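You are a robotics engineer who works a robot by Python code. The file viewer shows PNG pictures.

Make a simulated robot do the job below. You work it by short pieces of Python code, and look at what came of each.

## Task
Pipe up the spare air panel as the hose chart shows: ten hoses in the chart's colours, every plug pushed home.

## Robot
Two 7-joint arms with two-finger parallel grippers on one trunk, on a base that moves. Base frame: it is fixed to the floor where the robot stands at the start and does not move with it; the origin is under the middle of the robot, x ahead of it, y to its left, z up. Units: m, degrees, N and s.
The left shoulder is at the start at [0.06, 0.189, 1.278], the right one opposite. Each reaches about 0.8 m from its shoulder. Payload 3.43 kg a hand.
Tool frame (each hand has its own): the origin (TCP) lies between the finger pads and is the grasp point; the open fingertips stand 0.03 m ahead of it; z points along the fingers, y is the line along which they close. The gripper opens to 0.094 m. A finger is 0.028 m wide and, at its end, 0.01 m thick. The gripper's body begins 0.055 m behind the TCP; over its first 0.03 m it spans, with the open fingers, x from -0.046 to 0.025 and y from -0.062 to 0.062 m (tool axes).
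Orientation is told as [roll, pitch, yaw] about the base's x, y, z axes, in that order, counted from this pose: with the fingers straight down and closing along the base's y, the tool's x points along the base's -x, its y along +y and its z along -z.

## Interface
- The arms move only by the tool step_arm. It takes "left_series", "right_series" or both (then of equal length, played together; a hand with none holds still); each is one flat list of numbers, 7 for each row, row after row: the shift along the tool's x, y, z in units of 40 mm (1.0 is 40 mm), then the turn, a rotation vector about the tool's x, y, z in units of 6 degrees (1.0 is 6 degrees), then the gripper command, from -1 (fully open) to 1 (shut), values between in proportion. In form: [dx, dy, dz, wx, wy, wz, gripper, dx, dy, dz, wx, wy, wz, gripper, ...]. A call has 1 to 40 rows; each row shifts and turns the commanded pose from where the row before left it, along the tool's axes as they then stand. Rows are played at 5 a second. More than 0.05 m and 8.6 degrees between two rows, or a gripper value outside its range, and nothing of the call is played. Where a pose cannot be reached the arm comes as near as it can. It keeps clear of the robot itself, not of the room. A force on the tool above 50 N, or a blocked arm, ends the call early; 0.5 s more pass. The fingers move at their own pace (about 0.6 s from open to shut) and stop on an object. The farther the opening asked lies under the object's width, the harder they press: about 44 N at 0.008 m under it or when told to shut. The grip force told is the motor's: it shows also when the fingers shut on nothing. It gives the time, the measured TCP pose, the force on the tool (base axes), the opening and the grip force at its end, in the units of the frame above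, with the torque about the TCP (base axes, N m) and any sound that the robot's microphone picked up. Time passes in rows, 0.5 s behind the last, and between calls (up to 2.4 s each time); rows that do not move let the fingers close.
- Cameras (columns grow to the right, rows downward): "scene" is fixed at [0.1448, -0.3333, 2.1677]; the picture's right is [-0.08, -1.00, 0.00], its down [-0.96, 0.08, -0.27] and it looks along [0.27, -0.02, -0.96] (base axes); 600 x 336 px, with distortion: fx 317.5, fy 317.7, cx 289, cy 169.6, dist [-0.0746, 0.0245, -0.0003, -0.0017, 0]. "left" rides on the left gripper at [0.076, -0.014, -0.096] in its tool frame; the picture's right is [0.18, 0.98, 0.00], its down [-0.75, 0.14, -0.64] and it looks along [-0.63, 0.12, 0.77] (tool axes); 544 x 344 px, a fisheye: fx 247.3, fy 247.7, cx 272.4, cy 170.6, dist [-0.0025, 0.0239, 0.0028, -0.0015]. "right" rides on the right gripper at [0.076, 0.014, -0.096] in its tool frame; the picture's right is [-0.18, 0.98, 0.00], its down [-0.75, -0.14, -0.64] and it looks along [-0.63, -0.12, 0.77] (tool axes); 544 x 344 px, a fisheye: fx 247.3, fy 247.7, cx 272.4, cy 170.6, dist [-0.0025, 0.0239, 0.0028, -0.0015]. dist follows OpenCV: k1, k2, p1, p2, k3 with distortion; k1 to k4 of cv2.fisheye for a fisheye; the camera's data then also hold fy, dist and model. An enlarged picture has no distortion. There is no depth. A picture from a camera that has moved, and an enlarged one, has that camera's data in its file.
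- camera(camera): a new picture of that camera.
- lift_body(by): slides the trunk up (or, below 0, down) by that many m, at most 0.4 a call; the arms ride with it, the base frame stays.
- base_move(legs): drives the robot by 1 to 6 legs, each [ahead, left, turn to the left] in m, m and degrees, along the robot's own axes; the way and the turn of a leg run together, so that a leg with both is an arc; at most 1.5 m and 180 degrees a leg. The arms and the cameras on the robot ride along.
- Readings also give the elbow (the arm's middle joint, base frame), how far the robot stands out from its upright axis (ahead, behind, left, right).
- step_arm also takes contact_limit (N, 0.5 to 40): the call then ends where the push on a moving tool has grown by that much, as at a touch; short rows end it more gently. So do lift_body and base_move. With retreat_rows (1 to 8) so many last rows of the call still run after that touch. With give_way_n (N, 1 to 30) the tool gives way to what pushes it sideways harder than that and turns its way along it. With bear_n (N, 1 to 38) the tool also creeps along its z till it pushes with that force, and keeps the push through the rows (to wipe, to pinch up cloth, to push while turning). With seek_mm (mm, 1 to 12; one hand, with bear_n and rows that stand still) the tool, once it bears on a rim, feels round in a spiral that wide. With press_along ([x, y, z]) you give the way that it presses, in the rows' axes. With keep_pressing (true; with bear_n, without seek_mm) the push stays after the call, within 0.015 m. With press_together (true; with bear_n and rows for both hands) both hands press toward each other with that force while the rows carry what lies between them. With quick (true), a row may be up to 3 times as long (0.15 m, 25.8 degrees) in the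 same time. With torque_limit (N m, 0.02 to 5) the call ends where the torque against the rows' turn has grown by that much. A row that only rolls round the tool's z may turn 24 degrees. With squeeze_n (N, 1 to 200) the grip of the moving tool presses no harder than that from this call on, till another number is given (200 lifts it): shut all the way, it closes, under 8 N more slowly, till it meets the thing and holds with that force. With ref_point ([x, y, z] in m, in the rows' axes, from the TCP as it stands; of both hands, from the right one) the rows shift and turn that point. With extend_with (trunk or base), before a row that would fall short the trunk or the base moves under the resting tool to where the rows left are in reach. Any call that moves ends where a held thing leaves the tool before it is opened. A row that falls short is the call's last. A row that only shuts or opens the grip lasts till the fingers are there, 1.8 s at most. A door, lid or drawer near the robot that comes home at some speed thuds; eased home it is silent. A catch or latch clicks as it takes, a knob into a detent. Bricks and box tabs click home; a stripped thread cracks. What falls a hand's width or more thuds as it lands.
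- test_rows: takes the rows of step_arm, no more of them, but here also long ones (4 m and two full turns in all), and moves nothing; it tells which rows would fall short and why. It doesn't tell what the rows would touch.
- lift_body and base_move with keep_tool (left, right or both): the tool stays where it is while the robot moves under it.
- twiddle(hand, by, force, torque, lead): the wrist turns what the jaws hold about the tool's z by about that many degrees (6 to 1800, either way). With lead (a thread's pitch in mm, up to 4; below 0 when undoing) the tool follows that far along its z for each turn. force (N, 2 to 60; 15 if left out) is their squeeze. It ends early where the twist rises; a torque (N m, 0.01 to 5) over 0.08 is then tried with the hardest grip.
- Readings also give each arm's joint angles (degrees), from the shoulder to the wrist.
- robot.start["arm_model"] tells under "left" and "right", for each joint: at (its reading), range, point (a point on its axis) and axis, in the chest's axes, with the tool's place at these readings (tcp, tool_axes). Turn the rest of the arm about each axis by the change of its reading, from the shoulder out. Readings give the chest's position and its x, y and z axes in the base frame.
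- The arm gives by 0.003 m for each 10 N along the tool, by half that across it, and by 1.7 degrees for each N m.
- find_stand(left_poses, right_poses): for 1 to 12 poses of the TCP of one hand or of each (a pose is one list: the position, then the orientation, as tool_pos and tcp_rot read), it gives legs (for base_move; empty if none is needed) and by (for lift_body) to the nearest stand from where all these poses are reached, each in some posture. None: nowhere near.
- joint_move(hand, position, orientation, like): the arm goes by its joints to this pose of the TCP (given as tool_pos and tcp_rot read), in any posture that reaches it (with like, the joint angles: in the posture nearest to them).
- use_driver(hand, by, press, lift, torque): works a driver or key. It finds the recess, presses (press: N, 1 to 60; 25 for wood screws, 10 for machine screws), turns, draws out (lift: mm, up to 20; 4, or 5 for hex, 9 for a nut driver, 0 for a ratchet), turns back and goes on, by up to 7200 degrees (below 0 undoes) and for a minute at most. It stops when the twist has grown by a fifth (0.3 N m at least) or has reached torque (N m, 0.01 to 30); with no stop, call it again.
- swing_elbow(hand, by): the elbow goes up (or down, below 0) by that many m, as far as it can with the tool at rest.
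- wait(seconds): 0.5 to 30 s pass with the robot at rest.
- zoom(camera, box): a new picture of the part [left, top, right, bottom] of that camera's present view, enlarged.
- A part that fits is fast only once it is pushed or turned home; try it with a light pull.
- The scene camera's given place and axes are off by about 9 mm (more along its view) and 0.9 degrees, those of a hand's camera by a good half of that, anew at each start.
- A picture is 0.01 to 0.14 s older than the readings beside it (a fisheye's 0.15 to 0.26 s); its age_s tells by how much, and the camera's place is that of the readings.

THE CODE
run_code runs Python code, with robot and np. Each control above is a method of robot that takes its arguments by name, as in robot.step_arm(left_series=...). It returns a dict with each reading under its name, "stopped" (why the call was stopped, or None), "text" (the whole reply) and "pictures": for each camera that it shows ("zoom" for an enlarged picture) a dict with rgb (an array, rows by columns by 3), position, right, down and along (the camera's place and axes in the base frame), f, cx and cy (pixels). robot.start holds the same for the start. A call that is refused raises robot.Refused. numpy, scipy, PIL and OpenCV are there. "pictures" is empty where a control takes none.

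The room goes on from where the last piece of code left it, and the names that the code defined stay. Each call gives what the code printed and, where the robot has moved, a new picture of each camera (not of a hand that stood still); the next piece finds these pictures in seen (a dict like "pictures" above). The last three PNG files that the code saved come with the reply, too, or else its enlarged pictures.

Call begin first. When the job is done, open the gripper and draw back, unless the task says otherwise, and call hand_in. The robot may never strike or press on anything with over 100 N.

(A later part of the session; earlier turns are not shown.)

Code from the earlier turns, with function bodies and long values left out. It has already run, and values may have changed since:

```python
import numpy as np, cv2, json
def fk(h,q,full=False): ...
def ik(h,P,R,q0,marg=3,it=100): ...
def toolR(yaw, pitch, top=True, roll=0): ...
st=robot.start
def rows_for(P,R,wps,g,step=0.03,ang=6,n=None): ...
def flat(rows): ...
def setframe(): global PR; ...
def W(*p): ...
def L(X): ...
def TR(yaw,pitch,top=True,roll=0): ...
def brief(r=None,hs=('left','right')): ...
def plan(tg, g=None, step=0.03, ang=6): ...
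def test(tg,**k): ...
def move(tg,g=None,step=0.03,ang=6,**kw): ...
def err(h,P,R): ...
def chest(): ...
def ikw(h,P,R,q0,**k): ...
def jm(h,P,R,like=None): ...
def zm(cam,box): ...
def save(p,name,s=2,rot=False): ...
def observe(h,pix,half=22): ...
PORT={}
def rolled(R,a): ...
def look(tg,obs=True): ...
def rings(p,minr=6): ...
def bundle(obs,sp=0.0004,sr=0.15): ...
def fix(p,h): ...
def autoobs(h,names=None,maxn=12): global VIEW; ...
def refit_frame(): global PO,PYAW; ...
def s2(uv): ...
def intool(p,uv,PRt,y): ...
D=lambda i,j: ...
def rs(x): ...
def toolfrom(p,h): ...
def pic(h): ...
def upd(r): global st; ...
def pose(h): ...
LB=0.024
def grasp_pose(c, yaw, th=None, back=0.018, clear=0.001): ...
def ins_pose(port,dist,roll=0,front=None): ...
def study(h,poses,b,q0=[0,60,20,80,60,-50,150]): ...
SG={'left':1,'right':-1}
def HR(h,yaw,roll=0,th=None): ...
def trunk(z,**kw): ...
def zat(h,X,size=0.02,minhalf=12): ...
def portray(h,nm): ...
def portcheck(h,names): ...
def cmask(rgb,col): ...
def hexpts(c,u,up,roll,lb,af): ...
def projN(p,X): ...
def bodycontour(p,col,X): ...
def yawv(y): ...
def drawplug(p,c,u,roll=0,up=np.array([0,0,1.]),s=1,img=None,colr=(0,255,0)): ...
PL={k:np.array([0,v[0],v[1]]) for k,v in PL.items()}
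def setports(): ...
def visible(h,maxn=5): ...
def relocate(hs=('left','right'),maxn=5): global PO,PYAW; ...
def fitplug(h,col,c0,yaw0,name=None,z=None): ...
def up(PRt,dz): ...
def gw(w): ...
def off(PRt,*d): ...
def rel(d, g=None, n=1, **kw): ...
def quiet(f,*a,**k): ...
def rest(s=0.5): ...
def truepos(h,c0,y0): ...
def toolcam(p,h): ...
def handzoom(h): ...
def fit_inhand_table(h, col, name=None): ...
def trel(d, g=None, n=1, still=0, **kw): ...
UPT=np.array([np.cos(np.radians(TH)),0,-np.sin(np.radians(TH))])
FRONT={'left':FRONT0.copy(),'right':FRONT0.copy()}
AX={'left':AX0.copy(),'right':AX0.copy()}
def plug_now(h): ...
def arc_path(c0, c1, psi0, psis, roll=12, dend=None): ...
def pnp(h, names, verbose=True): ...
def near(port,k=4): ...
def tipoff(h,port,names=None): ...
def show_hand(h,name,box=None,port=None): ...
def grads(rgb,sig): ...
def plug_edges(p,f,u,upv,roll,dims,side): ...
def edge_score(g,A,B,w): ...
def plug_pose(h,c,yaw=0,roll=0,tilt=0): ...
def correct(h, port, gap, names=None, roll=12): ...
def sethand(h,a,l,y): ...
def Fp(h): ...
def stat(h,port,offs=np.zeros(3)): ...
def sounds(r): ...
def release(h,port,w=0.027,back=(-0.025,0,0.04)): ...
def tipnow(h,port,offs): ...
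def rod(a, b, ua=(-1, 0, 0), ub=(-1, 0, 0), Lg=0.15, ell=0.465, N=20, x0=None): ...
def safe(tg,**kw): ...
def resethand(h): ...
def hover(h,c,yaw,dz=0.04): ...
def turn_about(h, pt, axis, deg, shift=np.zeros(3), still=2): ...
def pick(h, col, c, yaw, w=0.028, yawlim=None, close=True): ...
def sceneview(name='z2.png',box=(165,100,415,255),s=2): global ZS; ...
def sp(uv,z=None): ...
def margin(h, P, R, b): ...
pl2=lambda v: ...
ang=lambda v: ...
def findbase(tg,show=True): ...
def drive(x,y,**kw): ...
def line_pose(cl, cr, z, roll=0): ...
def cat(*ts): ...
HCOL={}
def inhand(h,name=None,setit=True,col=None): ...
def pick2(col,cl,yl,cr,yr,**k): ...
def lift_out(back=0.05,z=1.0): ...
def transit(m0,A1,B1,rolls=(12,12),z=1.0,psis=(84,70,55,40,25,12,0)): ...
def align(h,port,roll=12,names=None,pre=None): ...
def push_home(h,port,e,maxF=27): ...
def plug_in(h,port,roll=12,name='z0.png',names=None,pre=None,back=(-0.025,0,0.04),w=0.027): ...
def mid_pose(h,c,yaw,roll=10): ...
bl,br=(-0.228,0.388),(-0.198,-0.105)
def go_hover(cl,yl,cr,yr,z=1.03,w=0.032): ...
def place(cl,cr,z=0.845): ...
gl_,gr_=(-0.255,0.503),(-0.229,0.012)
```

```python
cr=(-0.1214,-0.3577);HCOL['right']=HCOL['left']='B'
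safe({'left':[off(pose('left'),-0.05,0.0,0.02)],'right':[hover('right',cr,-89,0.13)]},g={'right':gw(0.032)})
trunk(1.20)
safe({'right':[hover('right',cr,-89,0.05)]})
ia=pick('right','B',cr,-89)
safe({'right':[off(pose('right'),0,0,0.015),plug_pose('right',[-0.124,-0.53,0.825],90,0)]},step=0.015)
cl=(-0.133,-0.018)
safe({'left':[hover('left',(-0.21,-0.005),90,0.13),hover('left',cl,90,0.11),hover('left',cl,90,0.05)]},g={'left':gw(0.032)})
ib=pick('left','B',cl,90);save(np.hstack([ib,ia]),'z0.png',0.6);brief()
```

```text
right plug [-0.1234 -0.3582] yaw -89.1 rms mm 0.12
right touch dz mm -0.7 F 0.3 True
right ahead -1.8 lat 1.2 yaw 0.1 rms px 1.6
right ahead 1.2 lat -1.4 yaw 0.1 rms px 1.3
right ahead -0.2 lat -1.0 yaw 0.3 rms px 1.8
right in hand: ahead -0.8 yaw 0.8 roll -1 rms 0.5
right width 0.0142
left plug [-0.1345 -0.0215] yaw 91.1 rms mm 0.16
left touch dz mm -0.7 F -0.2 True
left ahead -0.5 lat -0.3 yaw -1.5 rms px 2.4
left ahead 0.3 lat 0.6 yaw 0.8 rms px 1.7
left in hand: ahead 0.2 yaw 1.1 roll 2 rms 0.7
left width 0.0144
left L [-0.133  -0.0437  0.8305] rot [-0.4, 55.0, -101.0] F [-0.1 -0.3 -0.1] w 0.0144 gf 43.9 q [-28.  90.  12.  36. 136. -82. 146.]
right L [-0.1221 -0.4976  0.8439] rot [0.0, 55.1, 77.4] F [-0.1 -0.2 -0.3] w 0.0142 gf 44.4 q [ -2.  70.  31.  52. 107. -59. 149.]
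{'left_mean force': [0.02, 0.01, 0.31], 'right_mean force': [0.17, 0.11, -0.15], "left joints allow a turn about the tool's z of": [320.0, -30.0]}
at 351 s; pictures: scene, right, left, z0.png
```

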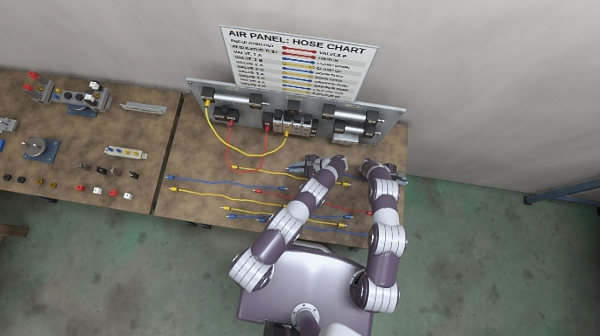

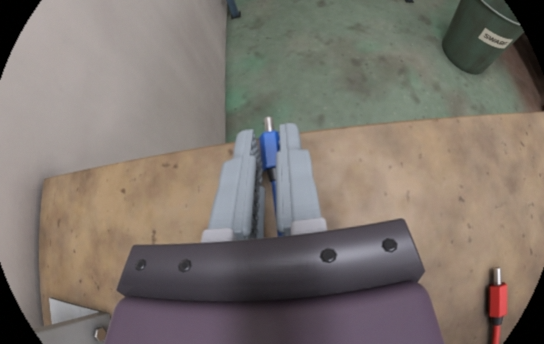

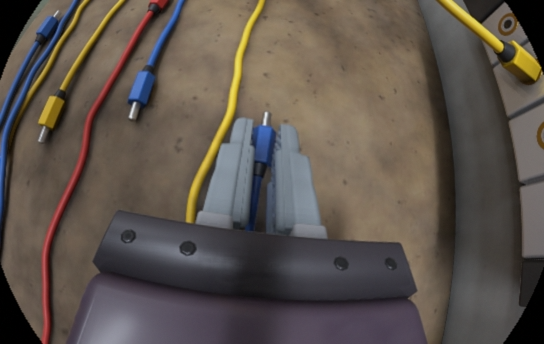

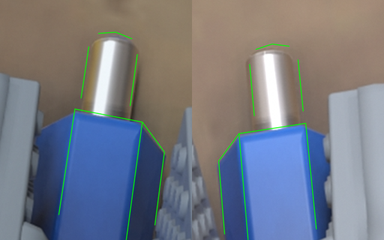

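```python
safe(line_pose((-0.135,-0.025),(-0.127,-0.518),0.865),step=0.015)
dl,dr=(-0.213,-0.030),(-0.233,-0.521)
place(dl,dr,0.865)
HCOL['right']=HCOL['left']='Y';resethand('left');resethand('right');cr=(-0.165,-0.268)
safe({'left':[off(pose('left'),-0.03,0.03,0.06),hover('left',(-0.26,0.23),88,0.13)],'right':[off(pose('right'),0,0.02,0.04),hover('right',cr,-89.5,0.10)]},g={'left':gw(0.032),'right':gw(0.032)})
safe({'right':[hover('right',cr,-89.5,0.05)]})
ia=pick('right','Y',cr,-89.5)
safe({'right':[off(pose('right'),0,0,0.012),plug_pose('right',[-0.16,-0.50,0.822],90,0)]},step=0.015)
cl=(-0.164,0.01)
safe({'left':[hover('left',(-0.24,0.02),90,0.13),hover('left',cl,90,0.11),hover('left',cl,90,0.05)]})
ib=pick('left','Y',cl,90);save(np.hstack([ib,ia]),'z0.png',0.8);brief()
```

```text
left down [ 1.2 -0.8  2.1] [-0.3  0.5  0. ]
right down [-1.2  0.1  1.4] [ 0.4 -0.8  0.8]
right plug [-0.1653 -0.2689] yaw -90.1 rms mm 0.09
right touch dz mm 0.8 F -0.0 True
right ahead 0.6 lat 0.2 yaw 0.2 rms px 1.0
right in hand: ahead 0.8 yaw -2.4 roll 1 rms 0.4
right width 0.0142
left plug [-0.1615  0.0088] yaw 90.2 rms mm 0.1
left touch dz mm -0.5 F -0.1 True
left ahead 0.2 lat -1.1 yaw -0.8 rms px 1.0
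left ahead 0.1 lat 0.9 yaw 0.5 rms px 0.9
left in hand: ahead 0.1 yaw 0.7 roll 0 rms 0.7
left width 0.0143
left L [-0.1626 -0.0129  0.8297] rot [0.2, 55.0, -102.2] F [ 0.1 -0.1  0.8] w 0.0143 gf 43.7 q [-27.  77.  26.  48. 132. -72. 154.]
right L [-0.1599 -0.4664  0.8418] rot [0.7, 54.6, 74.9] F [-0.   0.1 -0.1] w 0.0142 gf 44.0 q [ -6.  65.  38.  55. 111. -60. 154.]
{'left_mean force': [0.08, -0.3, 0.98], 'right_mean force': [-0.12, -0.1, -0.2], "left joints allow a turn about the tool's z of": [330.0, -20.0]}
at 395 s; pictures: scene, right, left, z0.png
```

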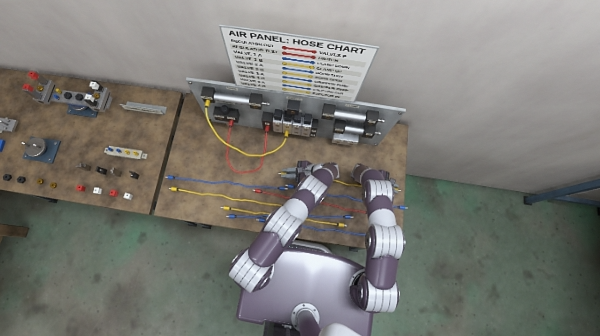

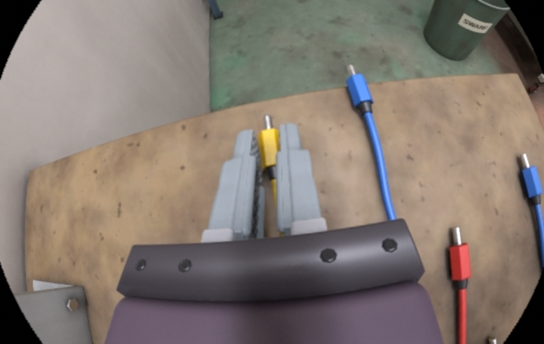

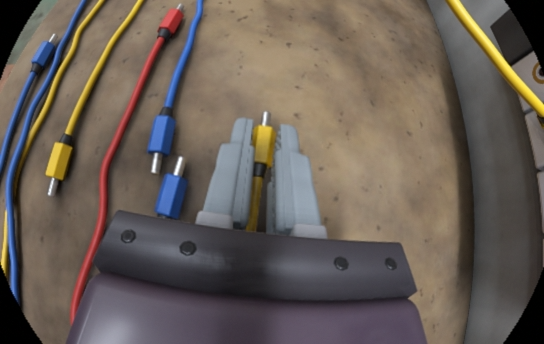

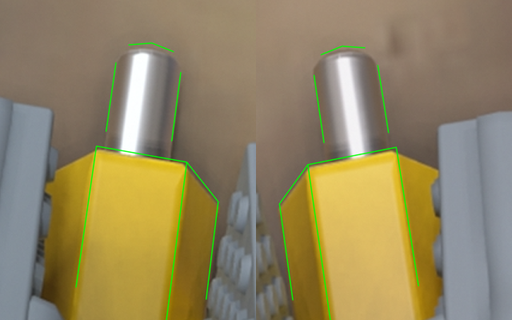

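```python
safe(cat(line_pose((-0.162,0.005),(-0.16,-0.487),0.84),line_pose((-0.15,0.005),(-0.15,-0.487),0.97,4)),step=0.02)
drive(-0.73,-0.11)
m=(plug_now('left')[0]+plug_now('right')[0])/2
tg=transit(m,[-0.08,0.01,0.99],PL['GRIP']+[-0.07,-0.03,0.06],z=0.97)
b=L(st['chest position']);print([[round(margin(h,*p_,b)[0]) for p_ in tg[h]] for h in tg])
safe(tg,step=0.025,ang=5);rest()
plug_in('right','GRIP',10,'z0.png',names=['GRIP','FREE','EOUT','4B'])
safe({'right':[off(pose('right'),-0.02,-0.03,0.04),off(pose('right'),-0.04,-0.09,0.07)]})
plug_in('left','3B',10,'z1.png')
sceneview()
```

```text
chest [-0.7301 -0.1108  1.1999] -14.9
[[32, 40, 44, 42, 38, 34, 31], [35, 37, 39, 36, 35, 33, 30]]
right in hand: ahead 1.0 yaw -1.0 roll 8 rms 0.7
 pnp right ['GRIP', 'FREE', '4B'] shift [-0.2 -0.6  0.2] [-0.01 -0.01  0.02] res 0.1
 tip-port [-8.  -0.5 -0. ] axis [-0.2 -0.2]
enter 3.9 [-4, -2, -2]; push  5.2 [-7, -1, 1]; push  8.3 [-13, -1, 0]; push snap 12.9 [-12, -1, -2]; pull  12.4 [6, -1, -4]
GRIP HOME
released GRIP 0.0272 [ 0.2 -0.3 -0.1]
left in hand: ahead 0.2 yaw 0.2 roll -0 rms 0.6
 pnp left ['3B', '4B', '3A', '2A'] shift [ 0.5  0.3 -1.1] [-0.04 -0.06  0.09] res 0.4
 tip-port [-8.4 -0.3  0.4] axis [-0.1 -0.3]
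enter 4.4 [-5, -1, 0]; push  7.6 [-7, 0, 0]; push  9.7 [-14, 0, 3]; push snap 14.1 [-11, 0, 1]; seat 13.5 [-16, 2, 1]; pull  14.4 [-1, 1, -2]; pull  13.9 [6, 0, -4]
3B HOME
released 3B 0.0275 [-0.1  0.  -0.3]
at 450 s; pictures: scene, right, left, z0.png, z1.png, z2.png
```

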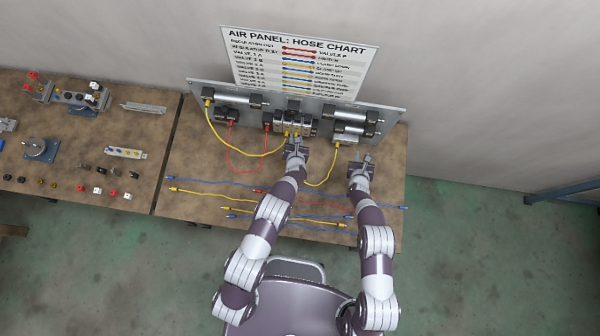

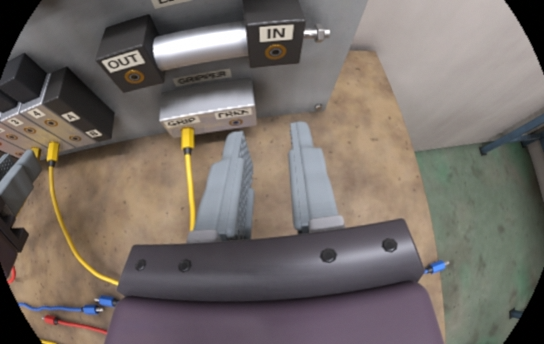

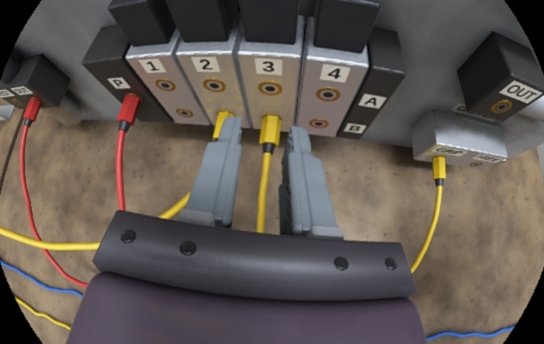

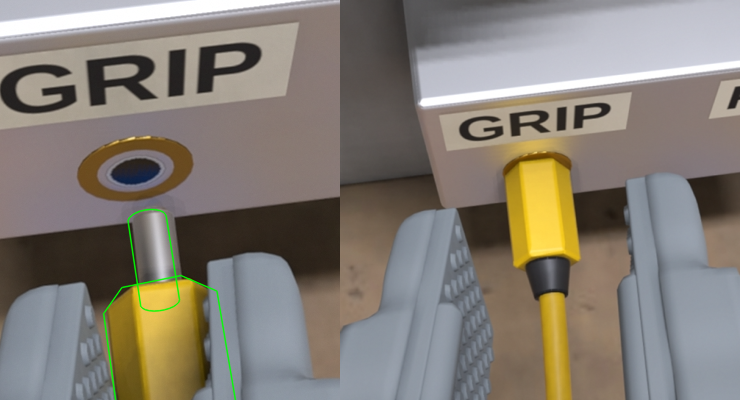

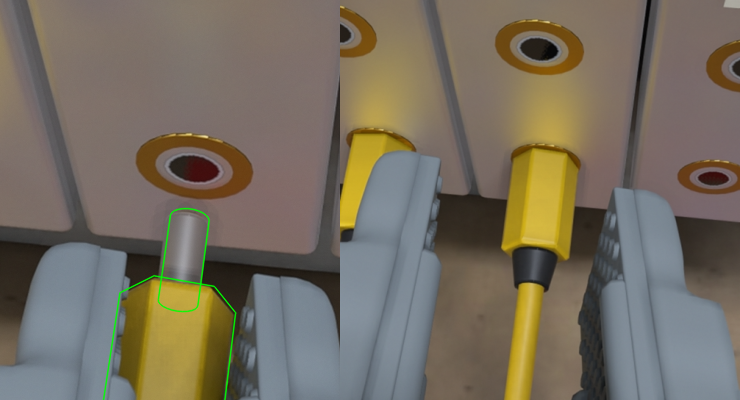

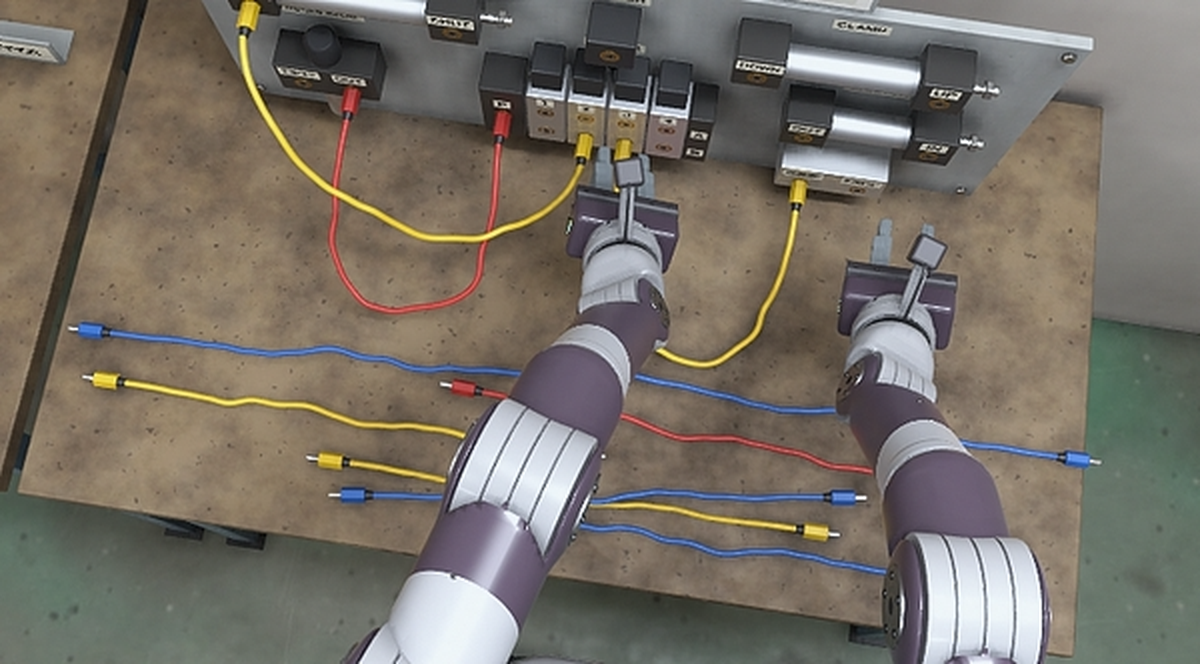

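```python
dl,dr=(-0.2125,-0.030),(-0.234,-0.521)
safe({'left':[off(pose('left'),-0.04,0,0.05)],'right':[off(pose('right'),-0.02,0,0.02)]})
drive(-0.71,-0.19)
go_hover(dl,88,dr,-92)
pick2('B',dl,88,dr,-92);brief()
```

```text
chest [-0.7082 -0.1849  1.2089] -15.2
[[33, 41, 36, 28, 25], [23, 29, 35, 27, 21]]
left plug [-0.2117 -0.0293] yaw 85.0 rms mm 0.14
left touch dz mm 0.5 F -0.1 True
left ahead -1.6 lat -1.0 yaw -2.2 rms px 3.6
left ahead 0.4 lat 1.0 yaw 1.2 rms px 1.9
left in hand: ahead 0.5 yaw 1.7 roll 0 rms 0.7
left width 0.0144
right plug [-0.2329 -0.529 ] yaw -89.7 rms mm 0.07
right touch dz mm -0.8 F 0.5 True
right ahead 0.2 lat 0.7 yaw 0.4 rms px 1.3
right in hand: ahead -0.1 yaw 0.4 roll -1 rms 0.4
right width 0.0144
left L [-0.2147 -0.0529  0.8303] rot [-0.2, 54.9, -106.5] F [-0.  -0.3  0.7] w 0.0144 gf 44.2 q [-26.  81.  24.  42. 129. -73. 149.]
right L [-0.2327 -0.5044  0.8296] rot [0.1, 55.3, 77.1] F [ 0.  -0.1 -0.5] w 0.0144 gf 43.9 q [ -7.  68.  42.  47. 109. -60. 153.]
{'left_mean force': [-0.02, 0.07, -0.05], 'right_mean force': [-0.18, 0.03, -0.04], "right joints allow a turn about the tool's z of": [20.0, -330.0]}
at 475 s; pictures: scene, right, left, z0.png
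```

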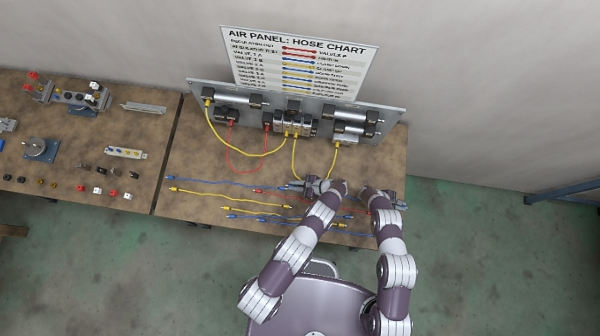

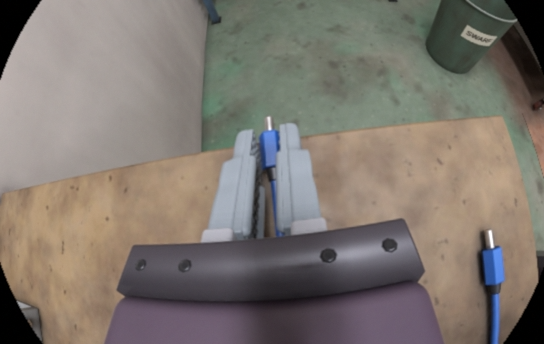

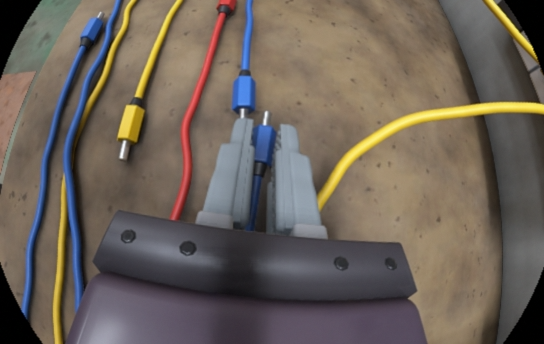

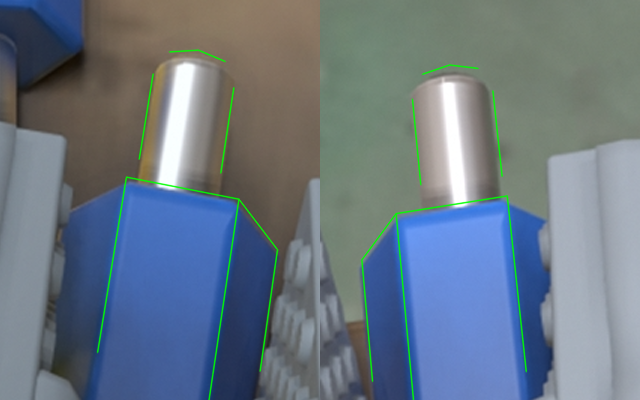

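```python
def refresh():
    for h in ('left','right'):
        x,_=inhand(h,setit=False)
        if abs(x[2]*3)<6 and abs(x[1])<4: quiet(inhand,h)
m=lift_out(0.03)
safe(line_pose((m[0]+0.01,m[1]+0.246),(m[0]-0.01,m[1]-0.246),0.97,4),step=0.025)
drive(-0.72,-0.14)
m=(plug_now('left')[0]+plug_now('right')[0])/2
tg=transit(m,[-0.08,0.0,1.0],PL['FREE']+[-0.07,-0.005,0.07],z=0.97)
b=L(st['chest position']);print([[round(margin(h,*p_,b)[0]) for p_ in tg[h]] for h in tg])
safe(tg,step=0.025,ang=5);rest();refresh()
plug_in('right','FREE',10,'z0.png',names=['FREE','EOUT','EIN','4B'])
safe({'right':[off(pose('right'),-0.03,-0.06,0.06)]})
plug_in('left','3A',10,'z1.png')
sceneview()
```

```text
chest [-0.7189 -0.144   1.2075] -14.7
[[30, 38, 41, 38, 34, 32, 28], [29, 33, 34, 35, 31, 29, 25]]
left in hand: ahead 0.6 yaw 0.9 roll 0 rms 0.8
right in hand: ahead -0.1 yaw 1.5 roll -2 rms 0.6
right in hand: ahead -0.1 yaw 1.3 roll -3 rms 0.5
 pnp right ['FREE', '4B'] shift [ 1.  -0.5  0.2] [-0.   -0.   -0.05] res 0.1
 tip-port [-7.3 -0.1  0.5] axis [ 0.3 -0. ]
enter 3.8 [-5, -1, 1]; push  7.4 [-7, 1, 2]; push  9.0 [-13, 1, 3]; push snap 13.2 [-13, 0, 3]; pull  13.7 [7, 1, -3]
FREE HOME
released FREE 0.0273 [-0.1  0.5  0.6]
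left in hand: ahead 0.5 yaw 0.2 roll 1 rms 0.5
 pnp left ['3A', '4A', '2A', '4B'] shift [-0.3  0.1  0.4] [-0.04  0.    0.02] res 0.2
 tip-port [-7.7 -0.6  0.3] axis [0.2 0.1]
enter 3.6 [-5, -2, 1]; push  5.8 [-5, -2, 1]; push  7.7 [-11, -1, 1]; push snap 12.0 [-9, -1, 1]; seat 12.8 [-15, 0, 1]; pull  11.6 [2, -1, 0]; pull  12.4 [5, -2, -1]
3A HOME
released 3A 0.0275 [-0.3  0.1 -0.5]
at 528 s; pictures: scene, right, left, z0.png, z1.png, z2.png
```

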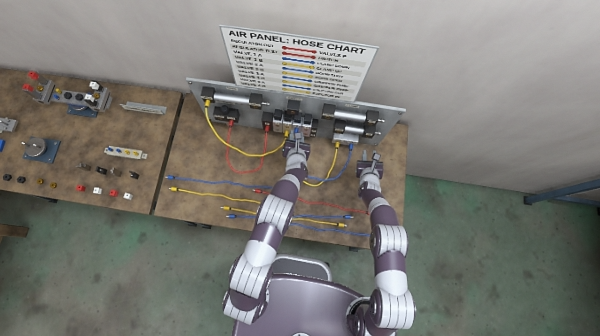

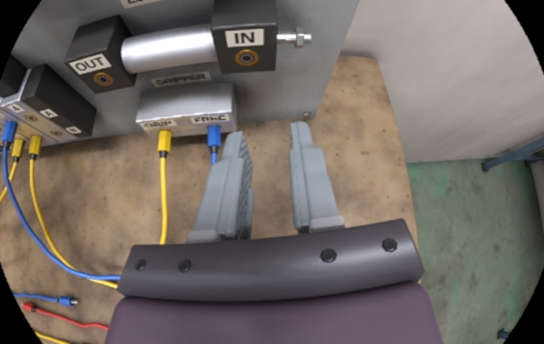

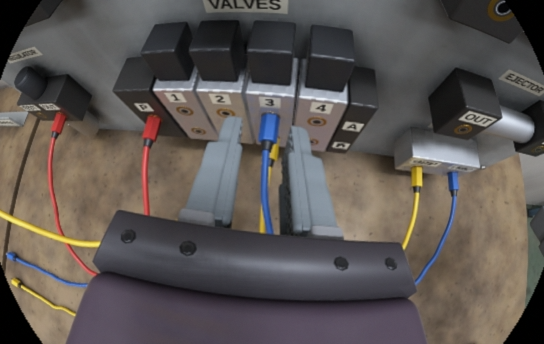

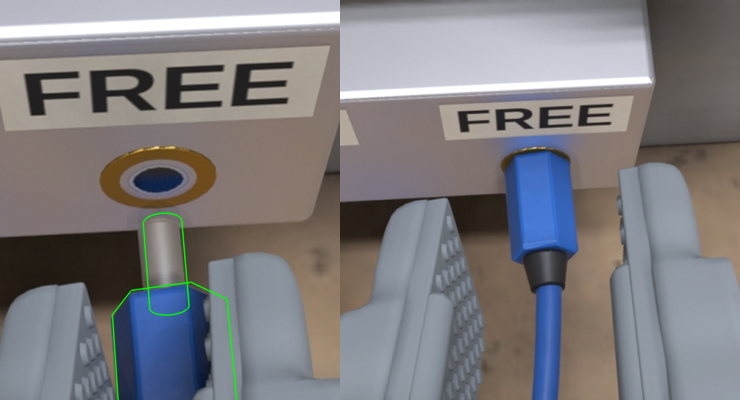

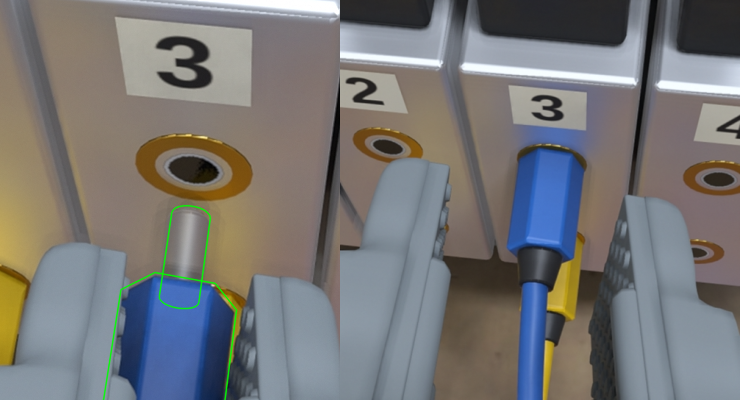

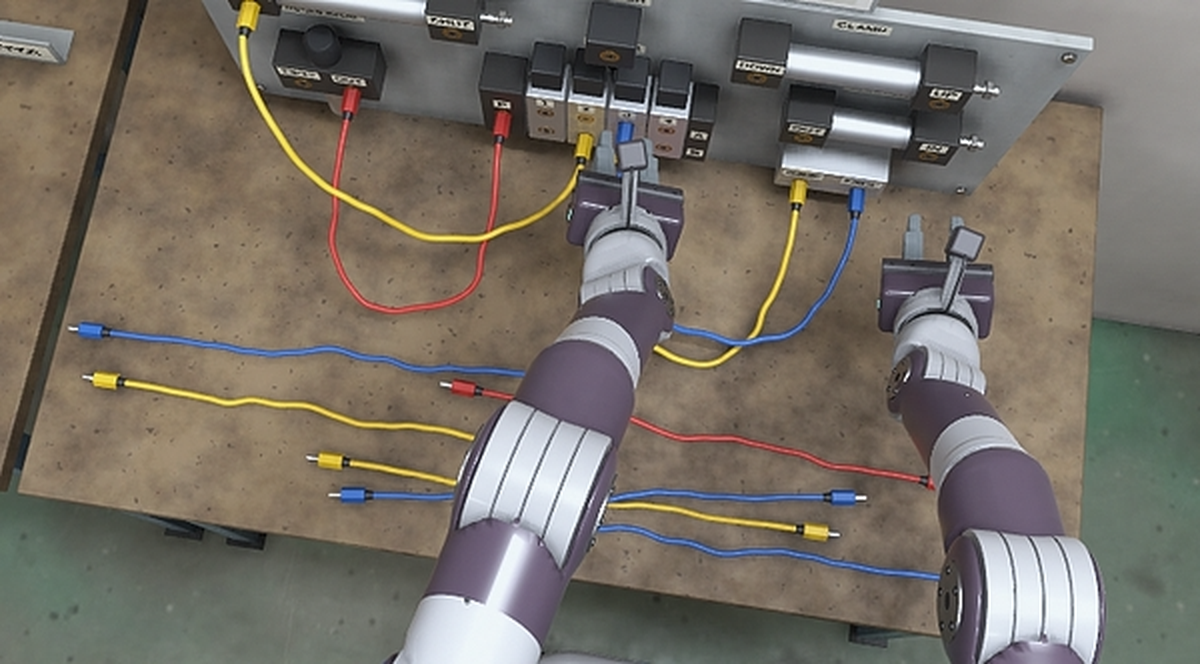

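```python
def park(z=1.0,w=0.032):
    resethand('left');resethand('right');b=L(st['chest position']);tg={}
    for h in ('left','right'):
        p0=plug_now(h)[0];s=SG[h];z0=max(z+0.04,p0[2]+0.01);yt=b[1]+s*0.27
        tg[h]=[mid_pose(h,[p0[0]-0.03,p0[1],z0],3,12),mid_pose(h,[-0.20,0.3*p0[1]+0.7*yt,z0],35,15),mid_pose(h,[-0.29,yt+s*0.01,z],75,8)]
    print([[round(margin(h,*p_,b)[0]) for p_ in tg[h]] for h in tg])
    safe(tg,g={'left':gw(w),'right':gw(w)},step=0.03,ang=6)
def to_hover(cl,yl,cr,yr):
    tg={'left':[off(hover('left',cl,yl,0.12),0,0.005,0),hover('left',cl,yl,0.05)],'right':[off(hover('right',cr,yr,0.12),0,-0.005,0),hover('right',cr,yr,0.05)]}
    b=L(st['chest position']);print([[round(margin(h,*p_,b)[0]) for p_ in tg[h]] for h in tg]);safe(tg,step=0.03,ang=6)
park();drive(-0.77,0.21)
cl,cr=(-0.304,0.4755),(-0.306,-0.024)
to_hover(cl,88,cr,-90)
pick2('Y',cl,88,cr,-90);brief()
```

```text
[[35, 26, 27], [25, 25, 27]]
chest [-0.7697  0.197   1.2079] -14.7
[[25, 21], [26, 20]]
left plug [-0.3036  0.4758] yaw 90.2 rms mm 0.1
left touch dz mm -0.6 F 0.0 True
left ahead -2.3 lat 0.8 yaw -0.9 rms px 5.8
left ahead -0.3 lat -0.2 yaw -0.7 rms px 3.6
left in hand: ahead -0.5 yaw -2.6 roll 0 rms 0.6
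left width 0.0144
right plug [-0.306  -0.0236] yaw -90.3 rms mm 0.12
right touch dz mm -0.7 F 0.3 True
right ahead 0.4 lat -1.1 yaw -0.2 rms px 0.9
right in hand: ahead 0.7 yaw -0.8 roll -0 rms 0.4
right width 0.0145
left L [-0.3017  0.4523  0.8297] rot [-0.2, 55.1, -102.0] F [ 0.1  0.9 -0.5] w 0.0143 gf 44.2 q [-12.  66.  39.  54. 117. -63. 157.]
right L [-0.3043 -0.001   0.8288] rot [-0.3, 55.1, 75.9] F [ 0.1 -0.5 -0.6] w 0.0145 gf 44.1 q [-23.  69.  40.  45. 125. -68. 154.]
{'left_mean force': [0.0, 0.02, -0.07], 'right_mean force': [0.17, -0.14, 0.17], "right joints allow a turn about the tool's z of": [20.0, -330.0]}
at 554 s; pictures: scene, right, left, z0.png
```

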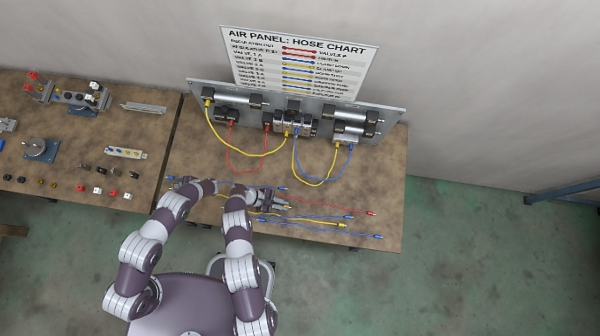

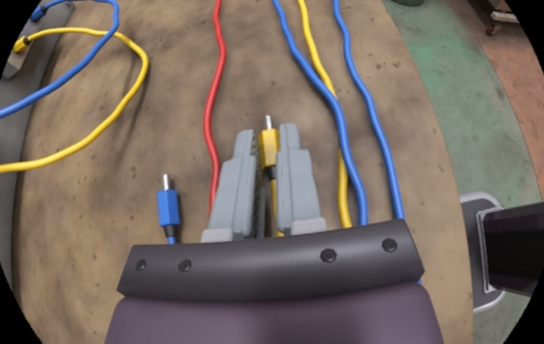

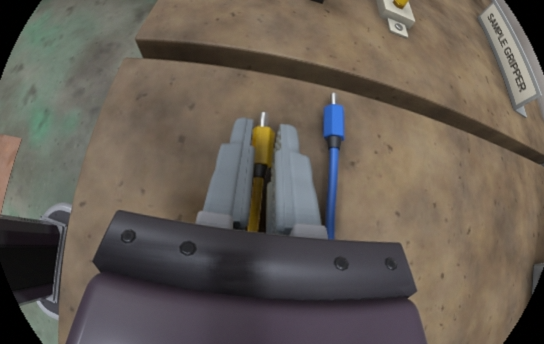

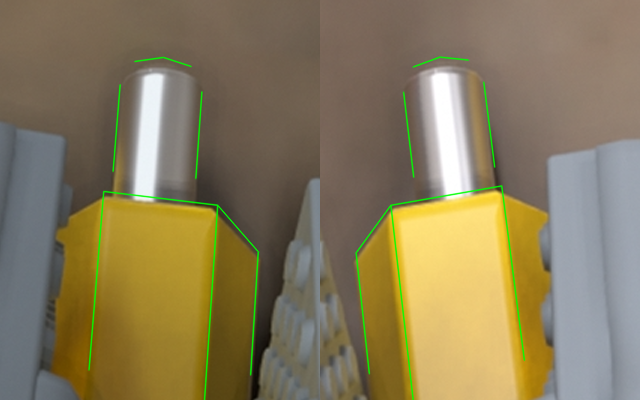

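```python
def raise_line(z=1.0,back=0.0):
    m=lift_out(back);safe(line_pose((m[0],m[1]+0.246),(m[0],m[1]-0.246),z,4),step=0.025)
def stage(A1,B1,rolls=(10,10),z=1.0):
    m=(plug_now('left')[0]+plug_now('right')[0])/2
    tg=transit(m,A1,B1,rolls,z=z);b=L(st['chest position']);print([[round(margin(h,*p_,b)[0]) for p_ in tg[h]] for h in tg])
    safe(tg,step=0.025,ang=5);rest();refresh()
raise_line(1.0);drive(-0.74,-0.18)
stage([-0.06,-0.06,1.0],[-0.06,-0.32,1.01],z=1.0)
plug_in('left','4B',10,'z0.png',names=['4B','4A','2A','EOUT','1B'],pre=[plug_pose('left',[-0.035,-0.062,0.97],0,10)],back=(-0.02,-0.002,0.06))
plug_in('right','EIN',10,'z1.png',names=['EIN','EOUT','UP','4A'])
sceneview()
```

```text
chest [-0.7387 -0.1565  1.1986] -14.7
[[30, 34, 37, 37, 37, 35, 36], [32, 36, 38, 37, 36, 32, 30]]
left in hand: ahead -0.5 yaw -2.2 roll -1 rms 0.5
right in hand: ahead 0.7 yaw 0.1 roll -3 rms 0.5
left in hand: ahead -0.5 yaw -2.1 roll -0 rms 0.6
 pnp left ['4B', '4A', '2A', 'EOUT', '1B'] shift [ 0.2  1.1 -0.5] [ 0.15 -0.1   0.06] res 0.7
 tip-port [-8.9  0.4 -0.7] axis [ 0.2 -0. ]
enter 5.9 [-3, 3, 1]; push  7.4 [-6, 2, 2]; push  7.9 [-12, 0, 3]; push snap 12.8 [-11, 1, 1]; seat 12.9 [-17, 1, 3]; pull  13.5 [-1, 1, -1]; pull  12.8 [6, 0, -4]
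4B HOME
released 4B 0.0272 [0.3 0.2 0. ]
right in hand: ahead 0.7 yaw 0.2 roll -3 rms 0.8
 pnp right ['EIN', 'EOUT', '4A'] shift [ 0.8 -0.6  0.9] [-0.04 -0.02  0.  ] res 0.3
 tip-port [-8.4  0.1 -0.7] axis [-0.2 -0.4]
enter 4.8 [-5, 0, -1]; push  8.0 [-8, -1, 0]; push  9.1 [-13, 0, 2]; push snap 13.3 [-12, 0, 1]; seat 13.2 [-18, 0, 1]; pull  13.6 [-1, 3, -3]; pull  13.6 [4, 2, -6]
EIN HOME
released EIN 0.0276 [-0.2 -0.   0.2]
at 610 s; pictures: scene, right, left, z0.png, z1.png, z2.png
```

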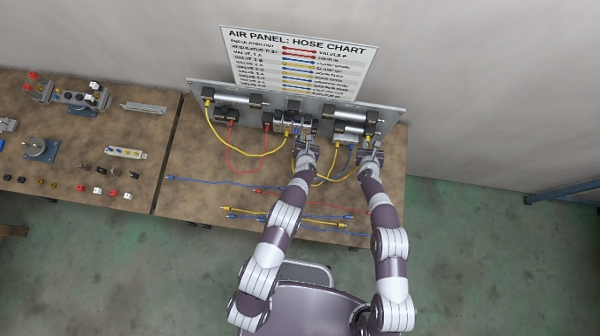

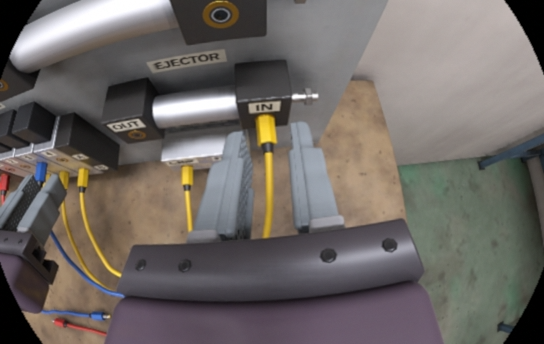

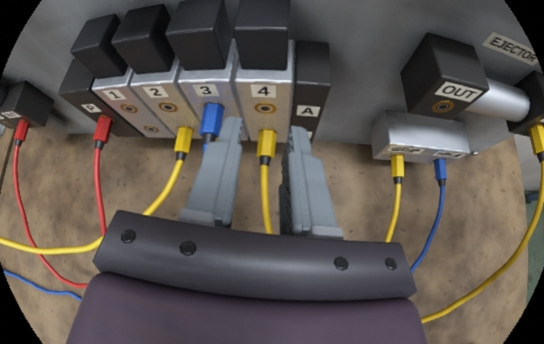

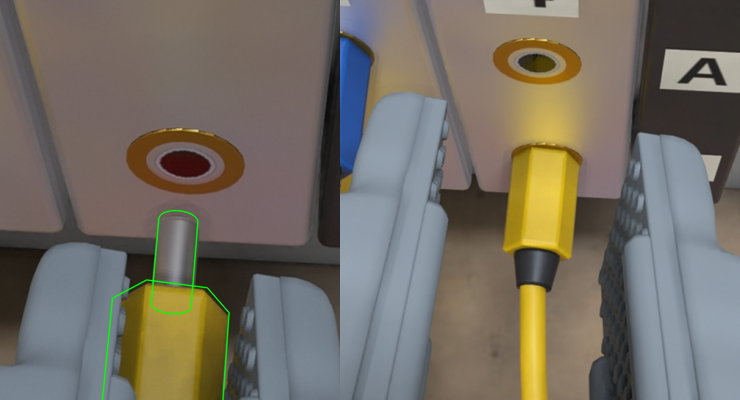

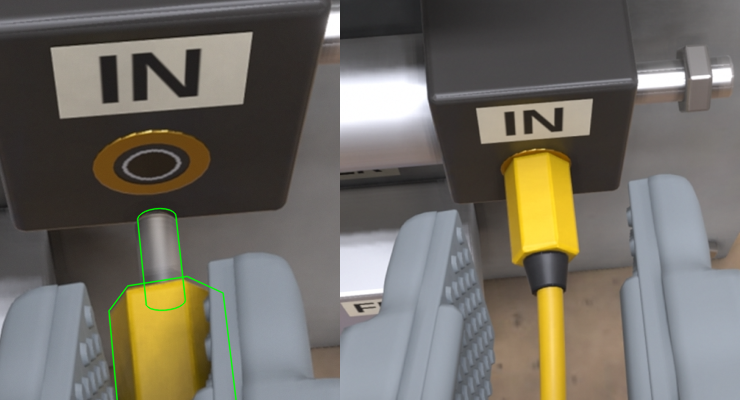

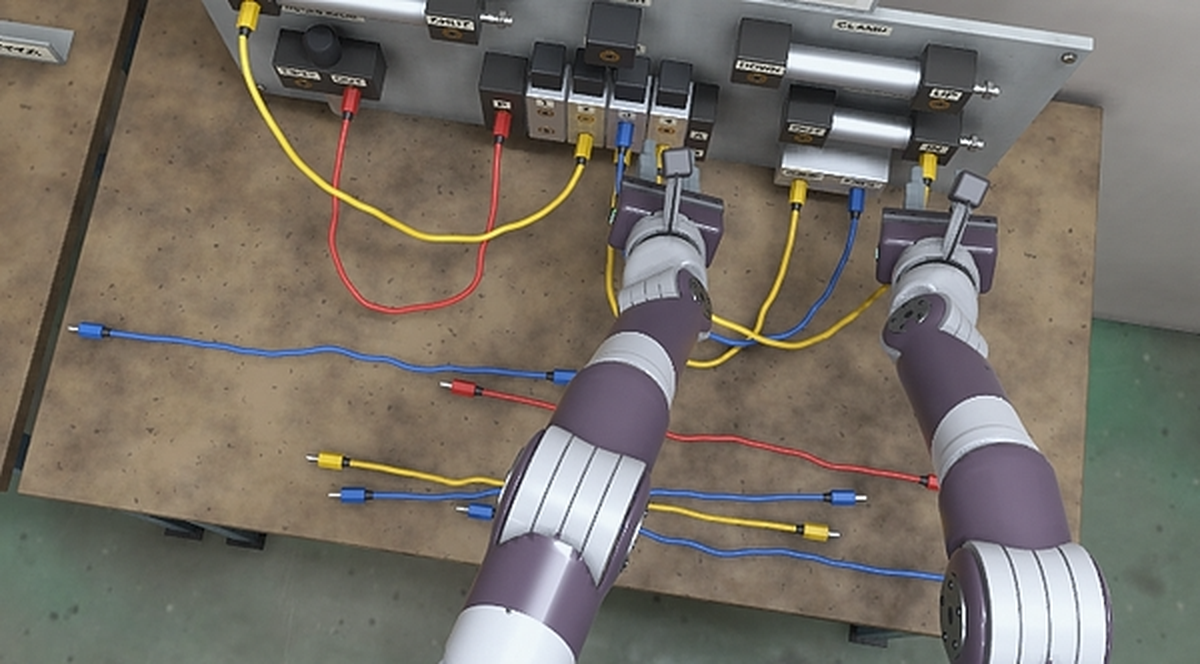

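```python
park();drive(-0.79,-0.03)
cl,cr=(-0.381,0.2007),(-0.310,-0.294)
to_hover(cl,97,cr,-82)
pick2('B',cl,98,cr,-82);brief()
```

```text
[[45, 30, 30], [35, 29, 29]]
chest [-0.789  -0.0354  1.1985] -14.5
[[21, 18], [25, 22]]
left plug [-0.3808  0.2   ] yaw 98.3 rms mm 0.12
left touch dz mm -0.0 F 0.1 True
left ahead -1.1 lat 1.1 yaw -0.6 rms px 1.9
left ahead -1.1 lat 0.3 yaw -0.3 rms px 2.0
left ahead -0.1 lat 0.5 yaw 0.2 rms px 1.7
left in hand: ahead 0.4 yaw 0.3 roll 3 rms 0.7
left width 0.0146
right plug [-0.3092 -0.2934] yaw -82.3 rms mm 0.1
right touch dz mm -0.3 F 0.1 True
right ahead 0.9 lat 0.5 yaw 0.5 rms px 1.3
right ahead -0.4 lat -0.8 yaw -0.1 rms px 1.1
right in hand: ahead 0.1 yaw -0.5 roll -0 rms 0.5
right width 0.0148
left L [-0.3784  0.1756  0.8311] rot [0.2, 54.8, -94.0] F [ 0.2 -0.6  0. ] w 0.0146 gf 44.6 q [-20.  62.  43.  57. 128. -65. 164.]
right L [-0.311  -0.2702  0.8297] rot [0.4, 55.0, 84.4] F [-0.6 -0.6  0. ] w 0.0148 gf 43.8 q [-18.  64.  45.  49. 113. -62. 154.]
{'left_mean force': [-0.09, 0.15, -0.09], 'right_mean force': [0.04, 0.09, -0.22], "right joints allow a turn about the tool's z of": [20.0, -330.0]}
at 636 s; pictures: scene, right, left, z0.png
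```

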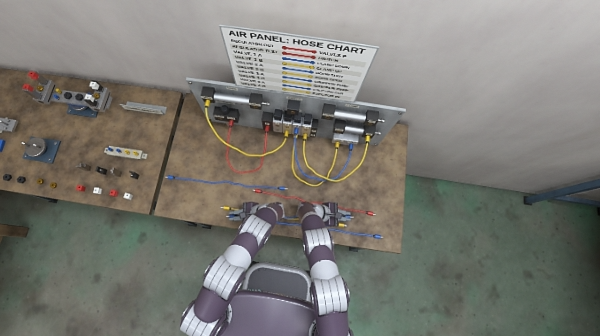

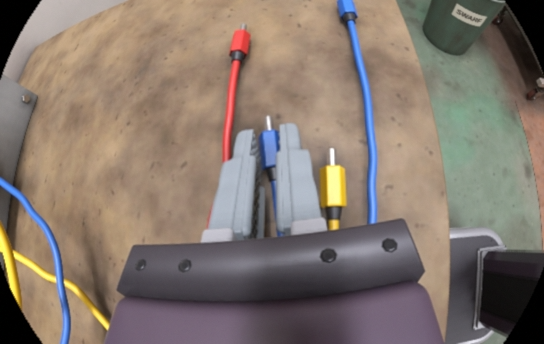

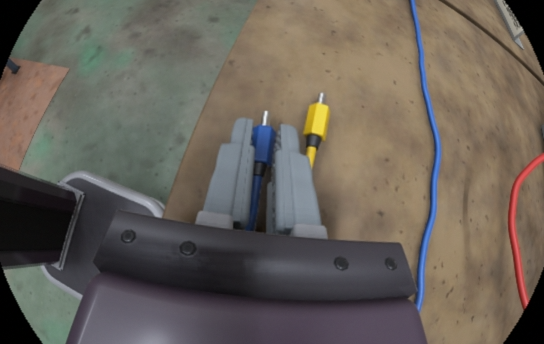

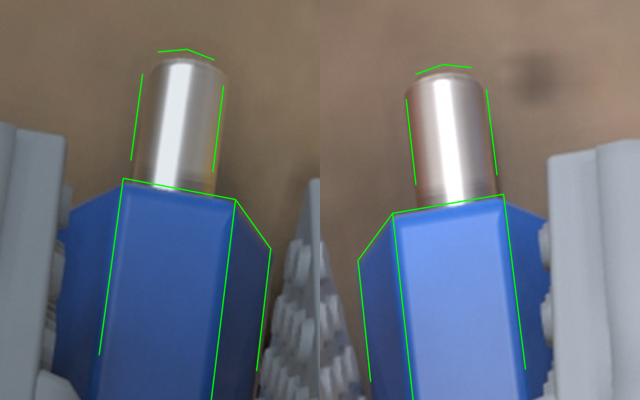

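```python
raise_line(1.02);drive(-0.74,-0.13)
stage([-0.06,-0.05,1.03],[-0.07,-0.30,1.05],z=1.02)
plug_in('left','4A',10,'z0.png',names=['4A','2A','EOUT','1A','1B'],pre=[plug_pose('left',[-0.035,-0.062,1.0],0,10)],back=(-0.02,0,0.05))
safe({'left':[off(pose('left'),-0.01,0.02,0.03),off(pose('left'),-0.03,0.12,0.07)]})
plug_in('right','EOUT',10,'z1.png',names=['EOUT','DOWN','2A','1A'],pre=[plug_pose('right',[-0.05,-0.195,1.03],0,10)])
sceneview()
```

```text
chest [-0.7385 -0.1271  1.1985] -14.8
[[29, 34, 39, 39, 40, 41, 40], [29, 33, 36, 34, 34, 31, 27]]
left in hand: ahead 0.4 yaw -0.1 roll 1 rms 0.6
right in hand: ahead 0.1 yaw -0.2 roll -1 rms 0.8
left in hand: ahead 0.4 yaw -0.4 roll 1 rms 0.6
 pnp left ['4A', '2A', 'EOUT', '1A', '1B'] shift [ 0.6 -0.2 -0.2] [-0.03 -0.   -0.  ] res 0.2
 tip-port [-8.5 -0.1  0.3] axis [0.4 0.4]
STOPPED: stopped in row 6 (left hand): the force on the tool changed by as much as was asked; the commanded pose now lies on the row's line, as far along as the tool got
enter -0.4 [-3, 0, 0]
NOT ENTERED
Traceback (most recent call last):
  File "code64", line 4, in <module>
    plug_in('left','4A',10,'z0.png',names=['4A','2A','EOUT','1A','1B'],pre=[plug_pose('left',[-0.035,-0.062,1.0],0,10)],back=(-0.02,0,0.05))
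    ~~~~~~~^^^^^^^^^^^^^^^^^^^^^^^^^^^^^^^^^^^^^^^^^^^^^^^^^^^^^^^^^^^^^^^^^^^^^^^^^^^^^^^^^^^^^^^^^^^^^^^^^^^^^^^^^^^^^^^^^^^^^^^^^^^^^^^^^
  File "code51", line 37, in plug_in
    if not push_home(h,port,e): save(np.hstack([im,zm(h,[218,70,326,178] if h=='right' else [210,67,318,175])['rgb'][30:430,100:440]]),name,1);raise RuntimeError('push')
                                                                                                                                               ^^^^^^^^^^^^^^^^^^^^^^^^^^
RuntimeError: push
at 656 s; pictures: scene, right, left, z0.png
```

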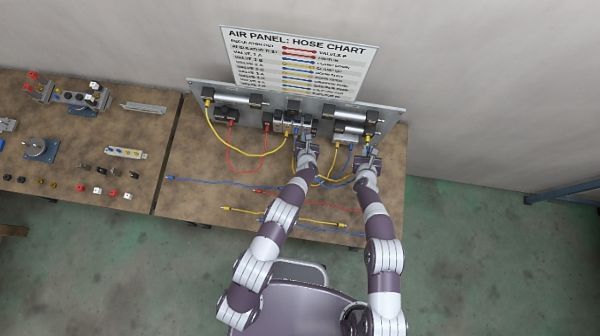

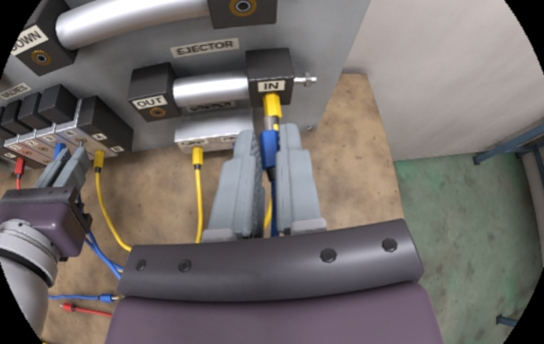

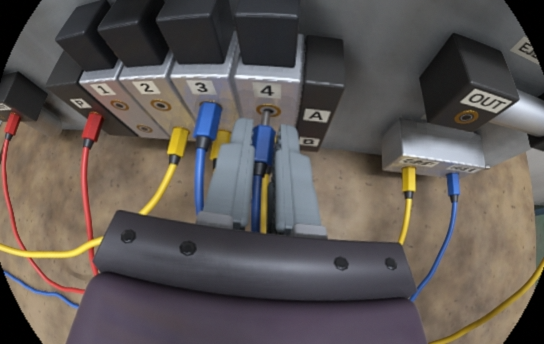

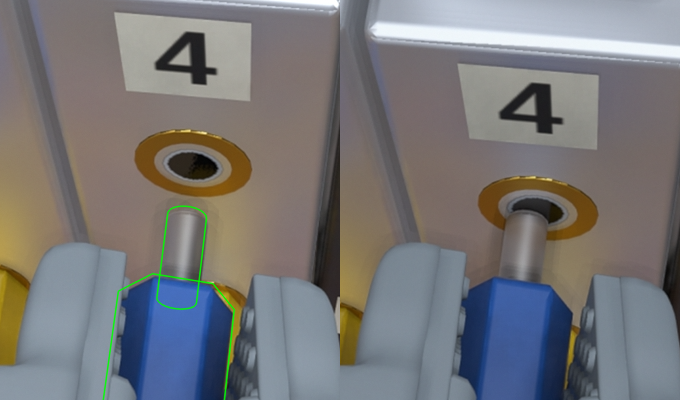

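```python
e,u=tipoff('left','4A',['2A','EOUT','1A','1B']);print(Fp('left'),PR.T@np.array(st['left_wrist_torque']));brief(hs=['left'])
save(zat('right',PORT['4A']-PR@[0.012,0,0],0.05),'z1.png',1.3)
raw=zm('left',[235,90,295,150]);save(drawplug(toolcam(raw,'left'),FRONT['left']-AX['left']*LB/2,AX['left'],0,UPT),'z0.png',1)
```

```text
pnp left ['2A', 'EOUT', '1A', '1B'] shift [ 0.6  0.4 -0.5] [ 0.03  0.   -0.  ] res 0.1
 tip-port mm [-0.4  1.6 -1.4] axis deg [0.5 0.3]
[-3.0782 -0.0224  0.29  ] [0.0366 0.019  0.02  ]
left L [-0.0489 -0.0626  0.9752] rot [-16.8, 54.1, 153.1] F [-2.2  0.8  0.4] w 0.0146 gf 43.5 q [-16.  48.  39.  52.  59. -24. 126.]
{'left_mean force': [-3.0, 0.69, 0.29], 'right_mean force': [0.13, 0.1, 0.01]}
at 656 s; pictures: z1.png, z0.png
```

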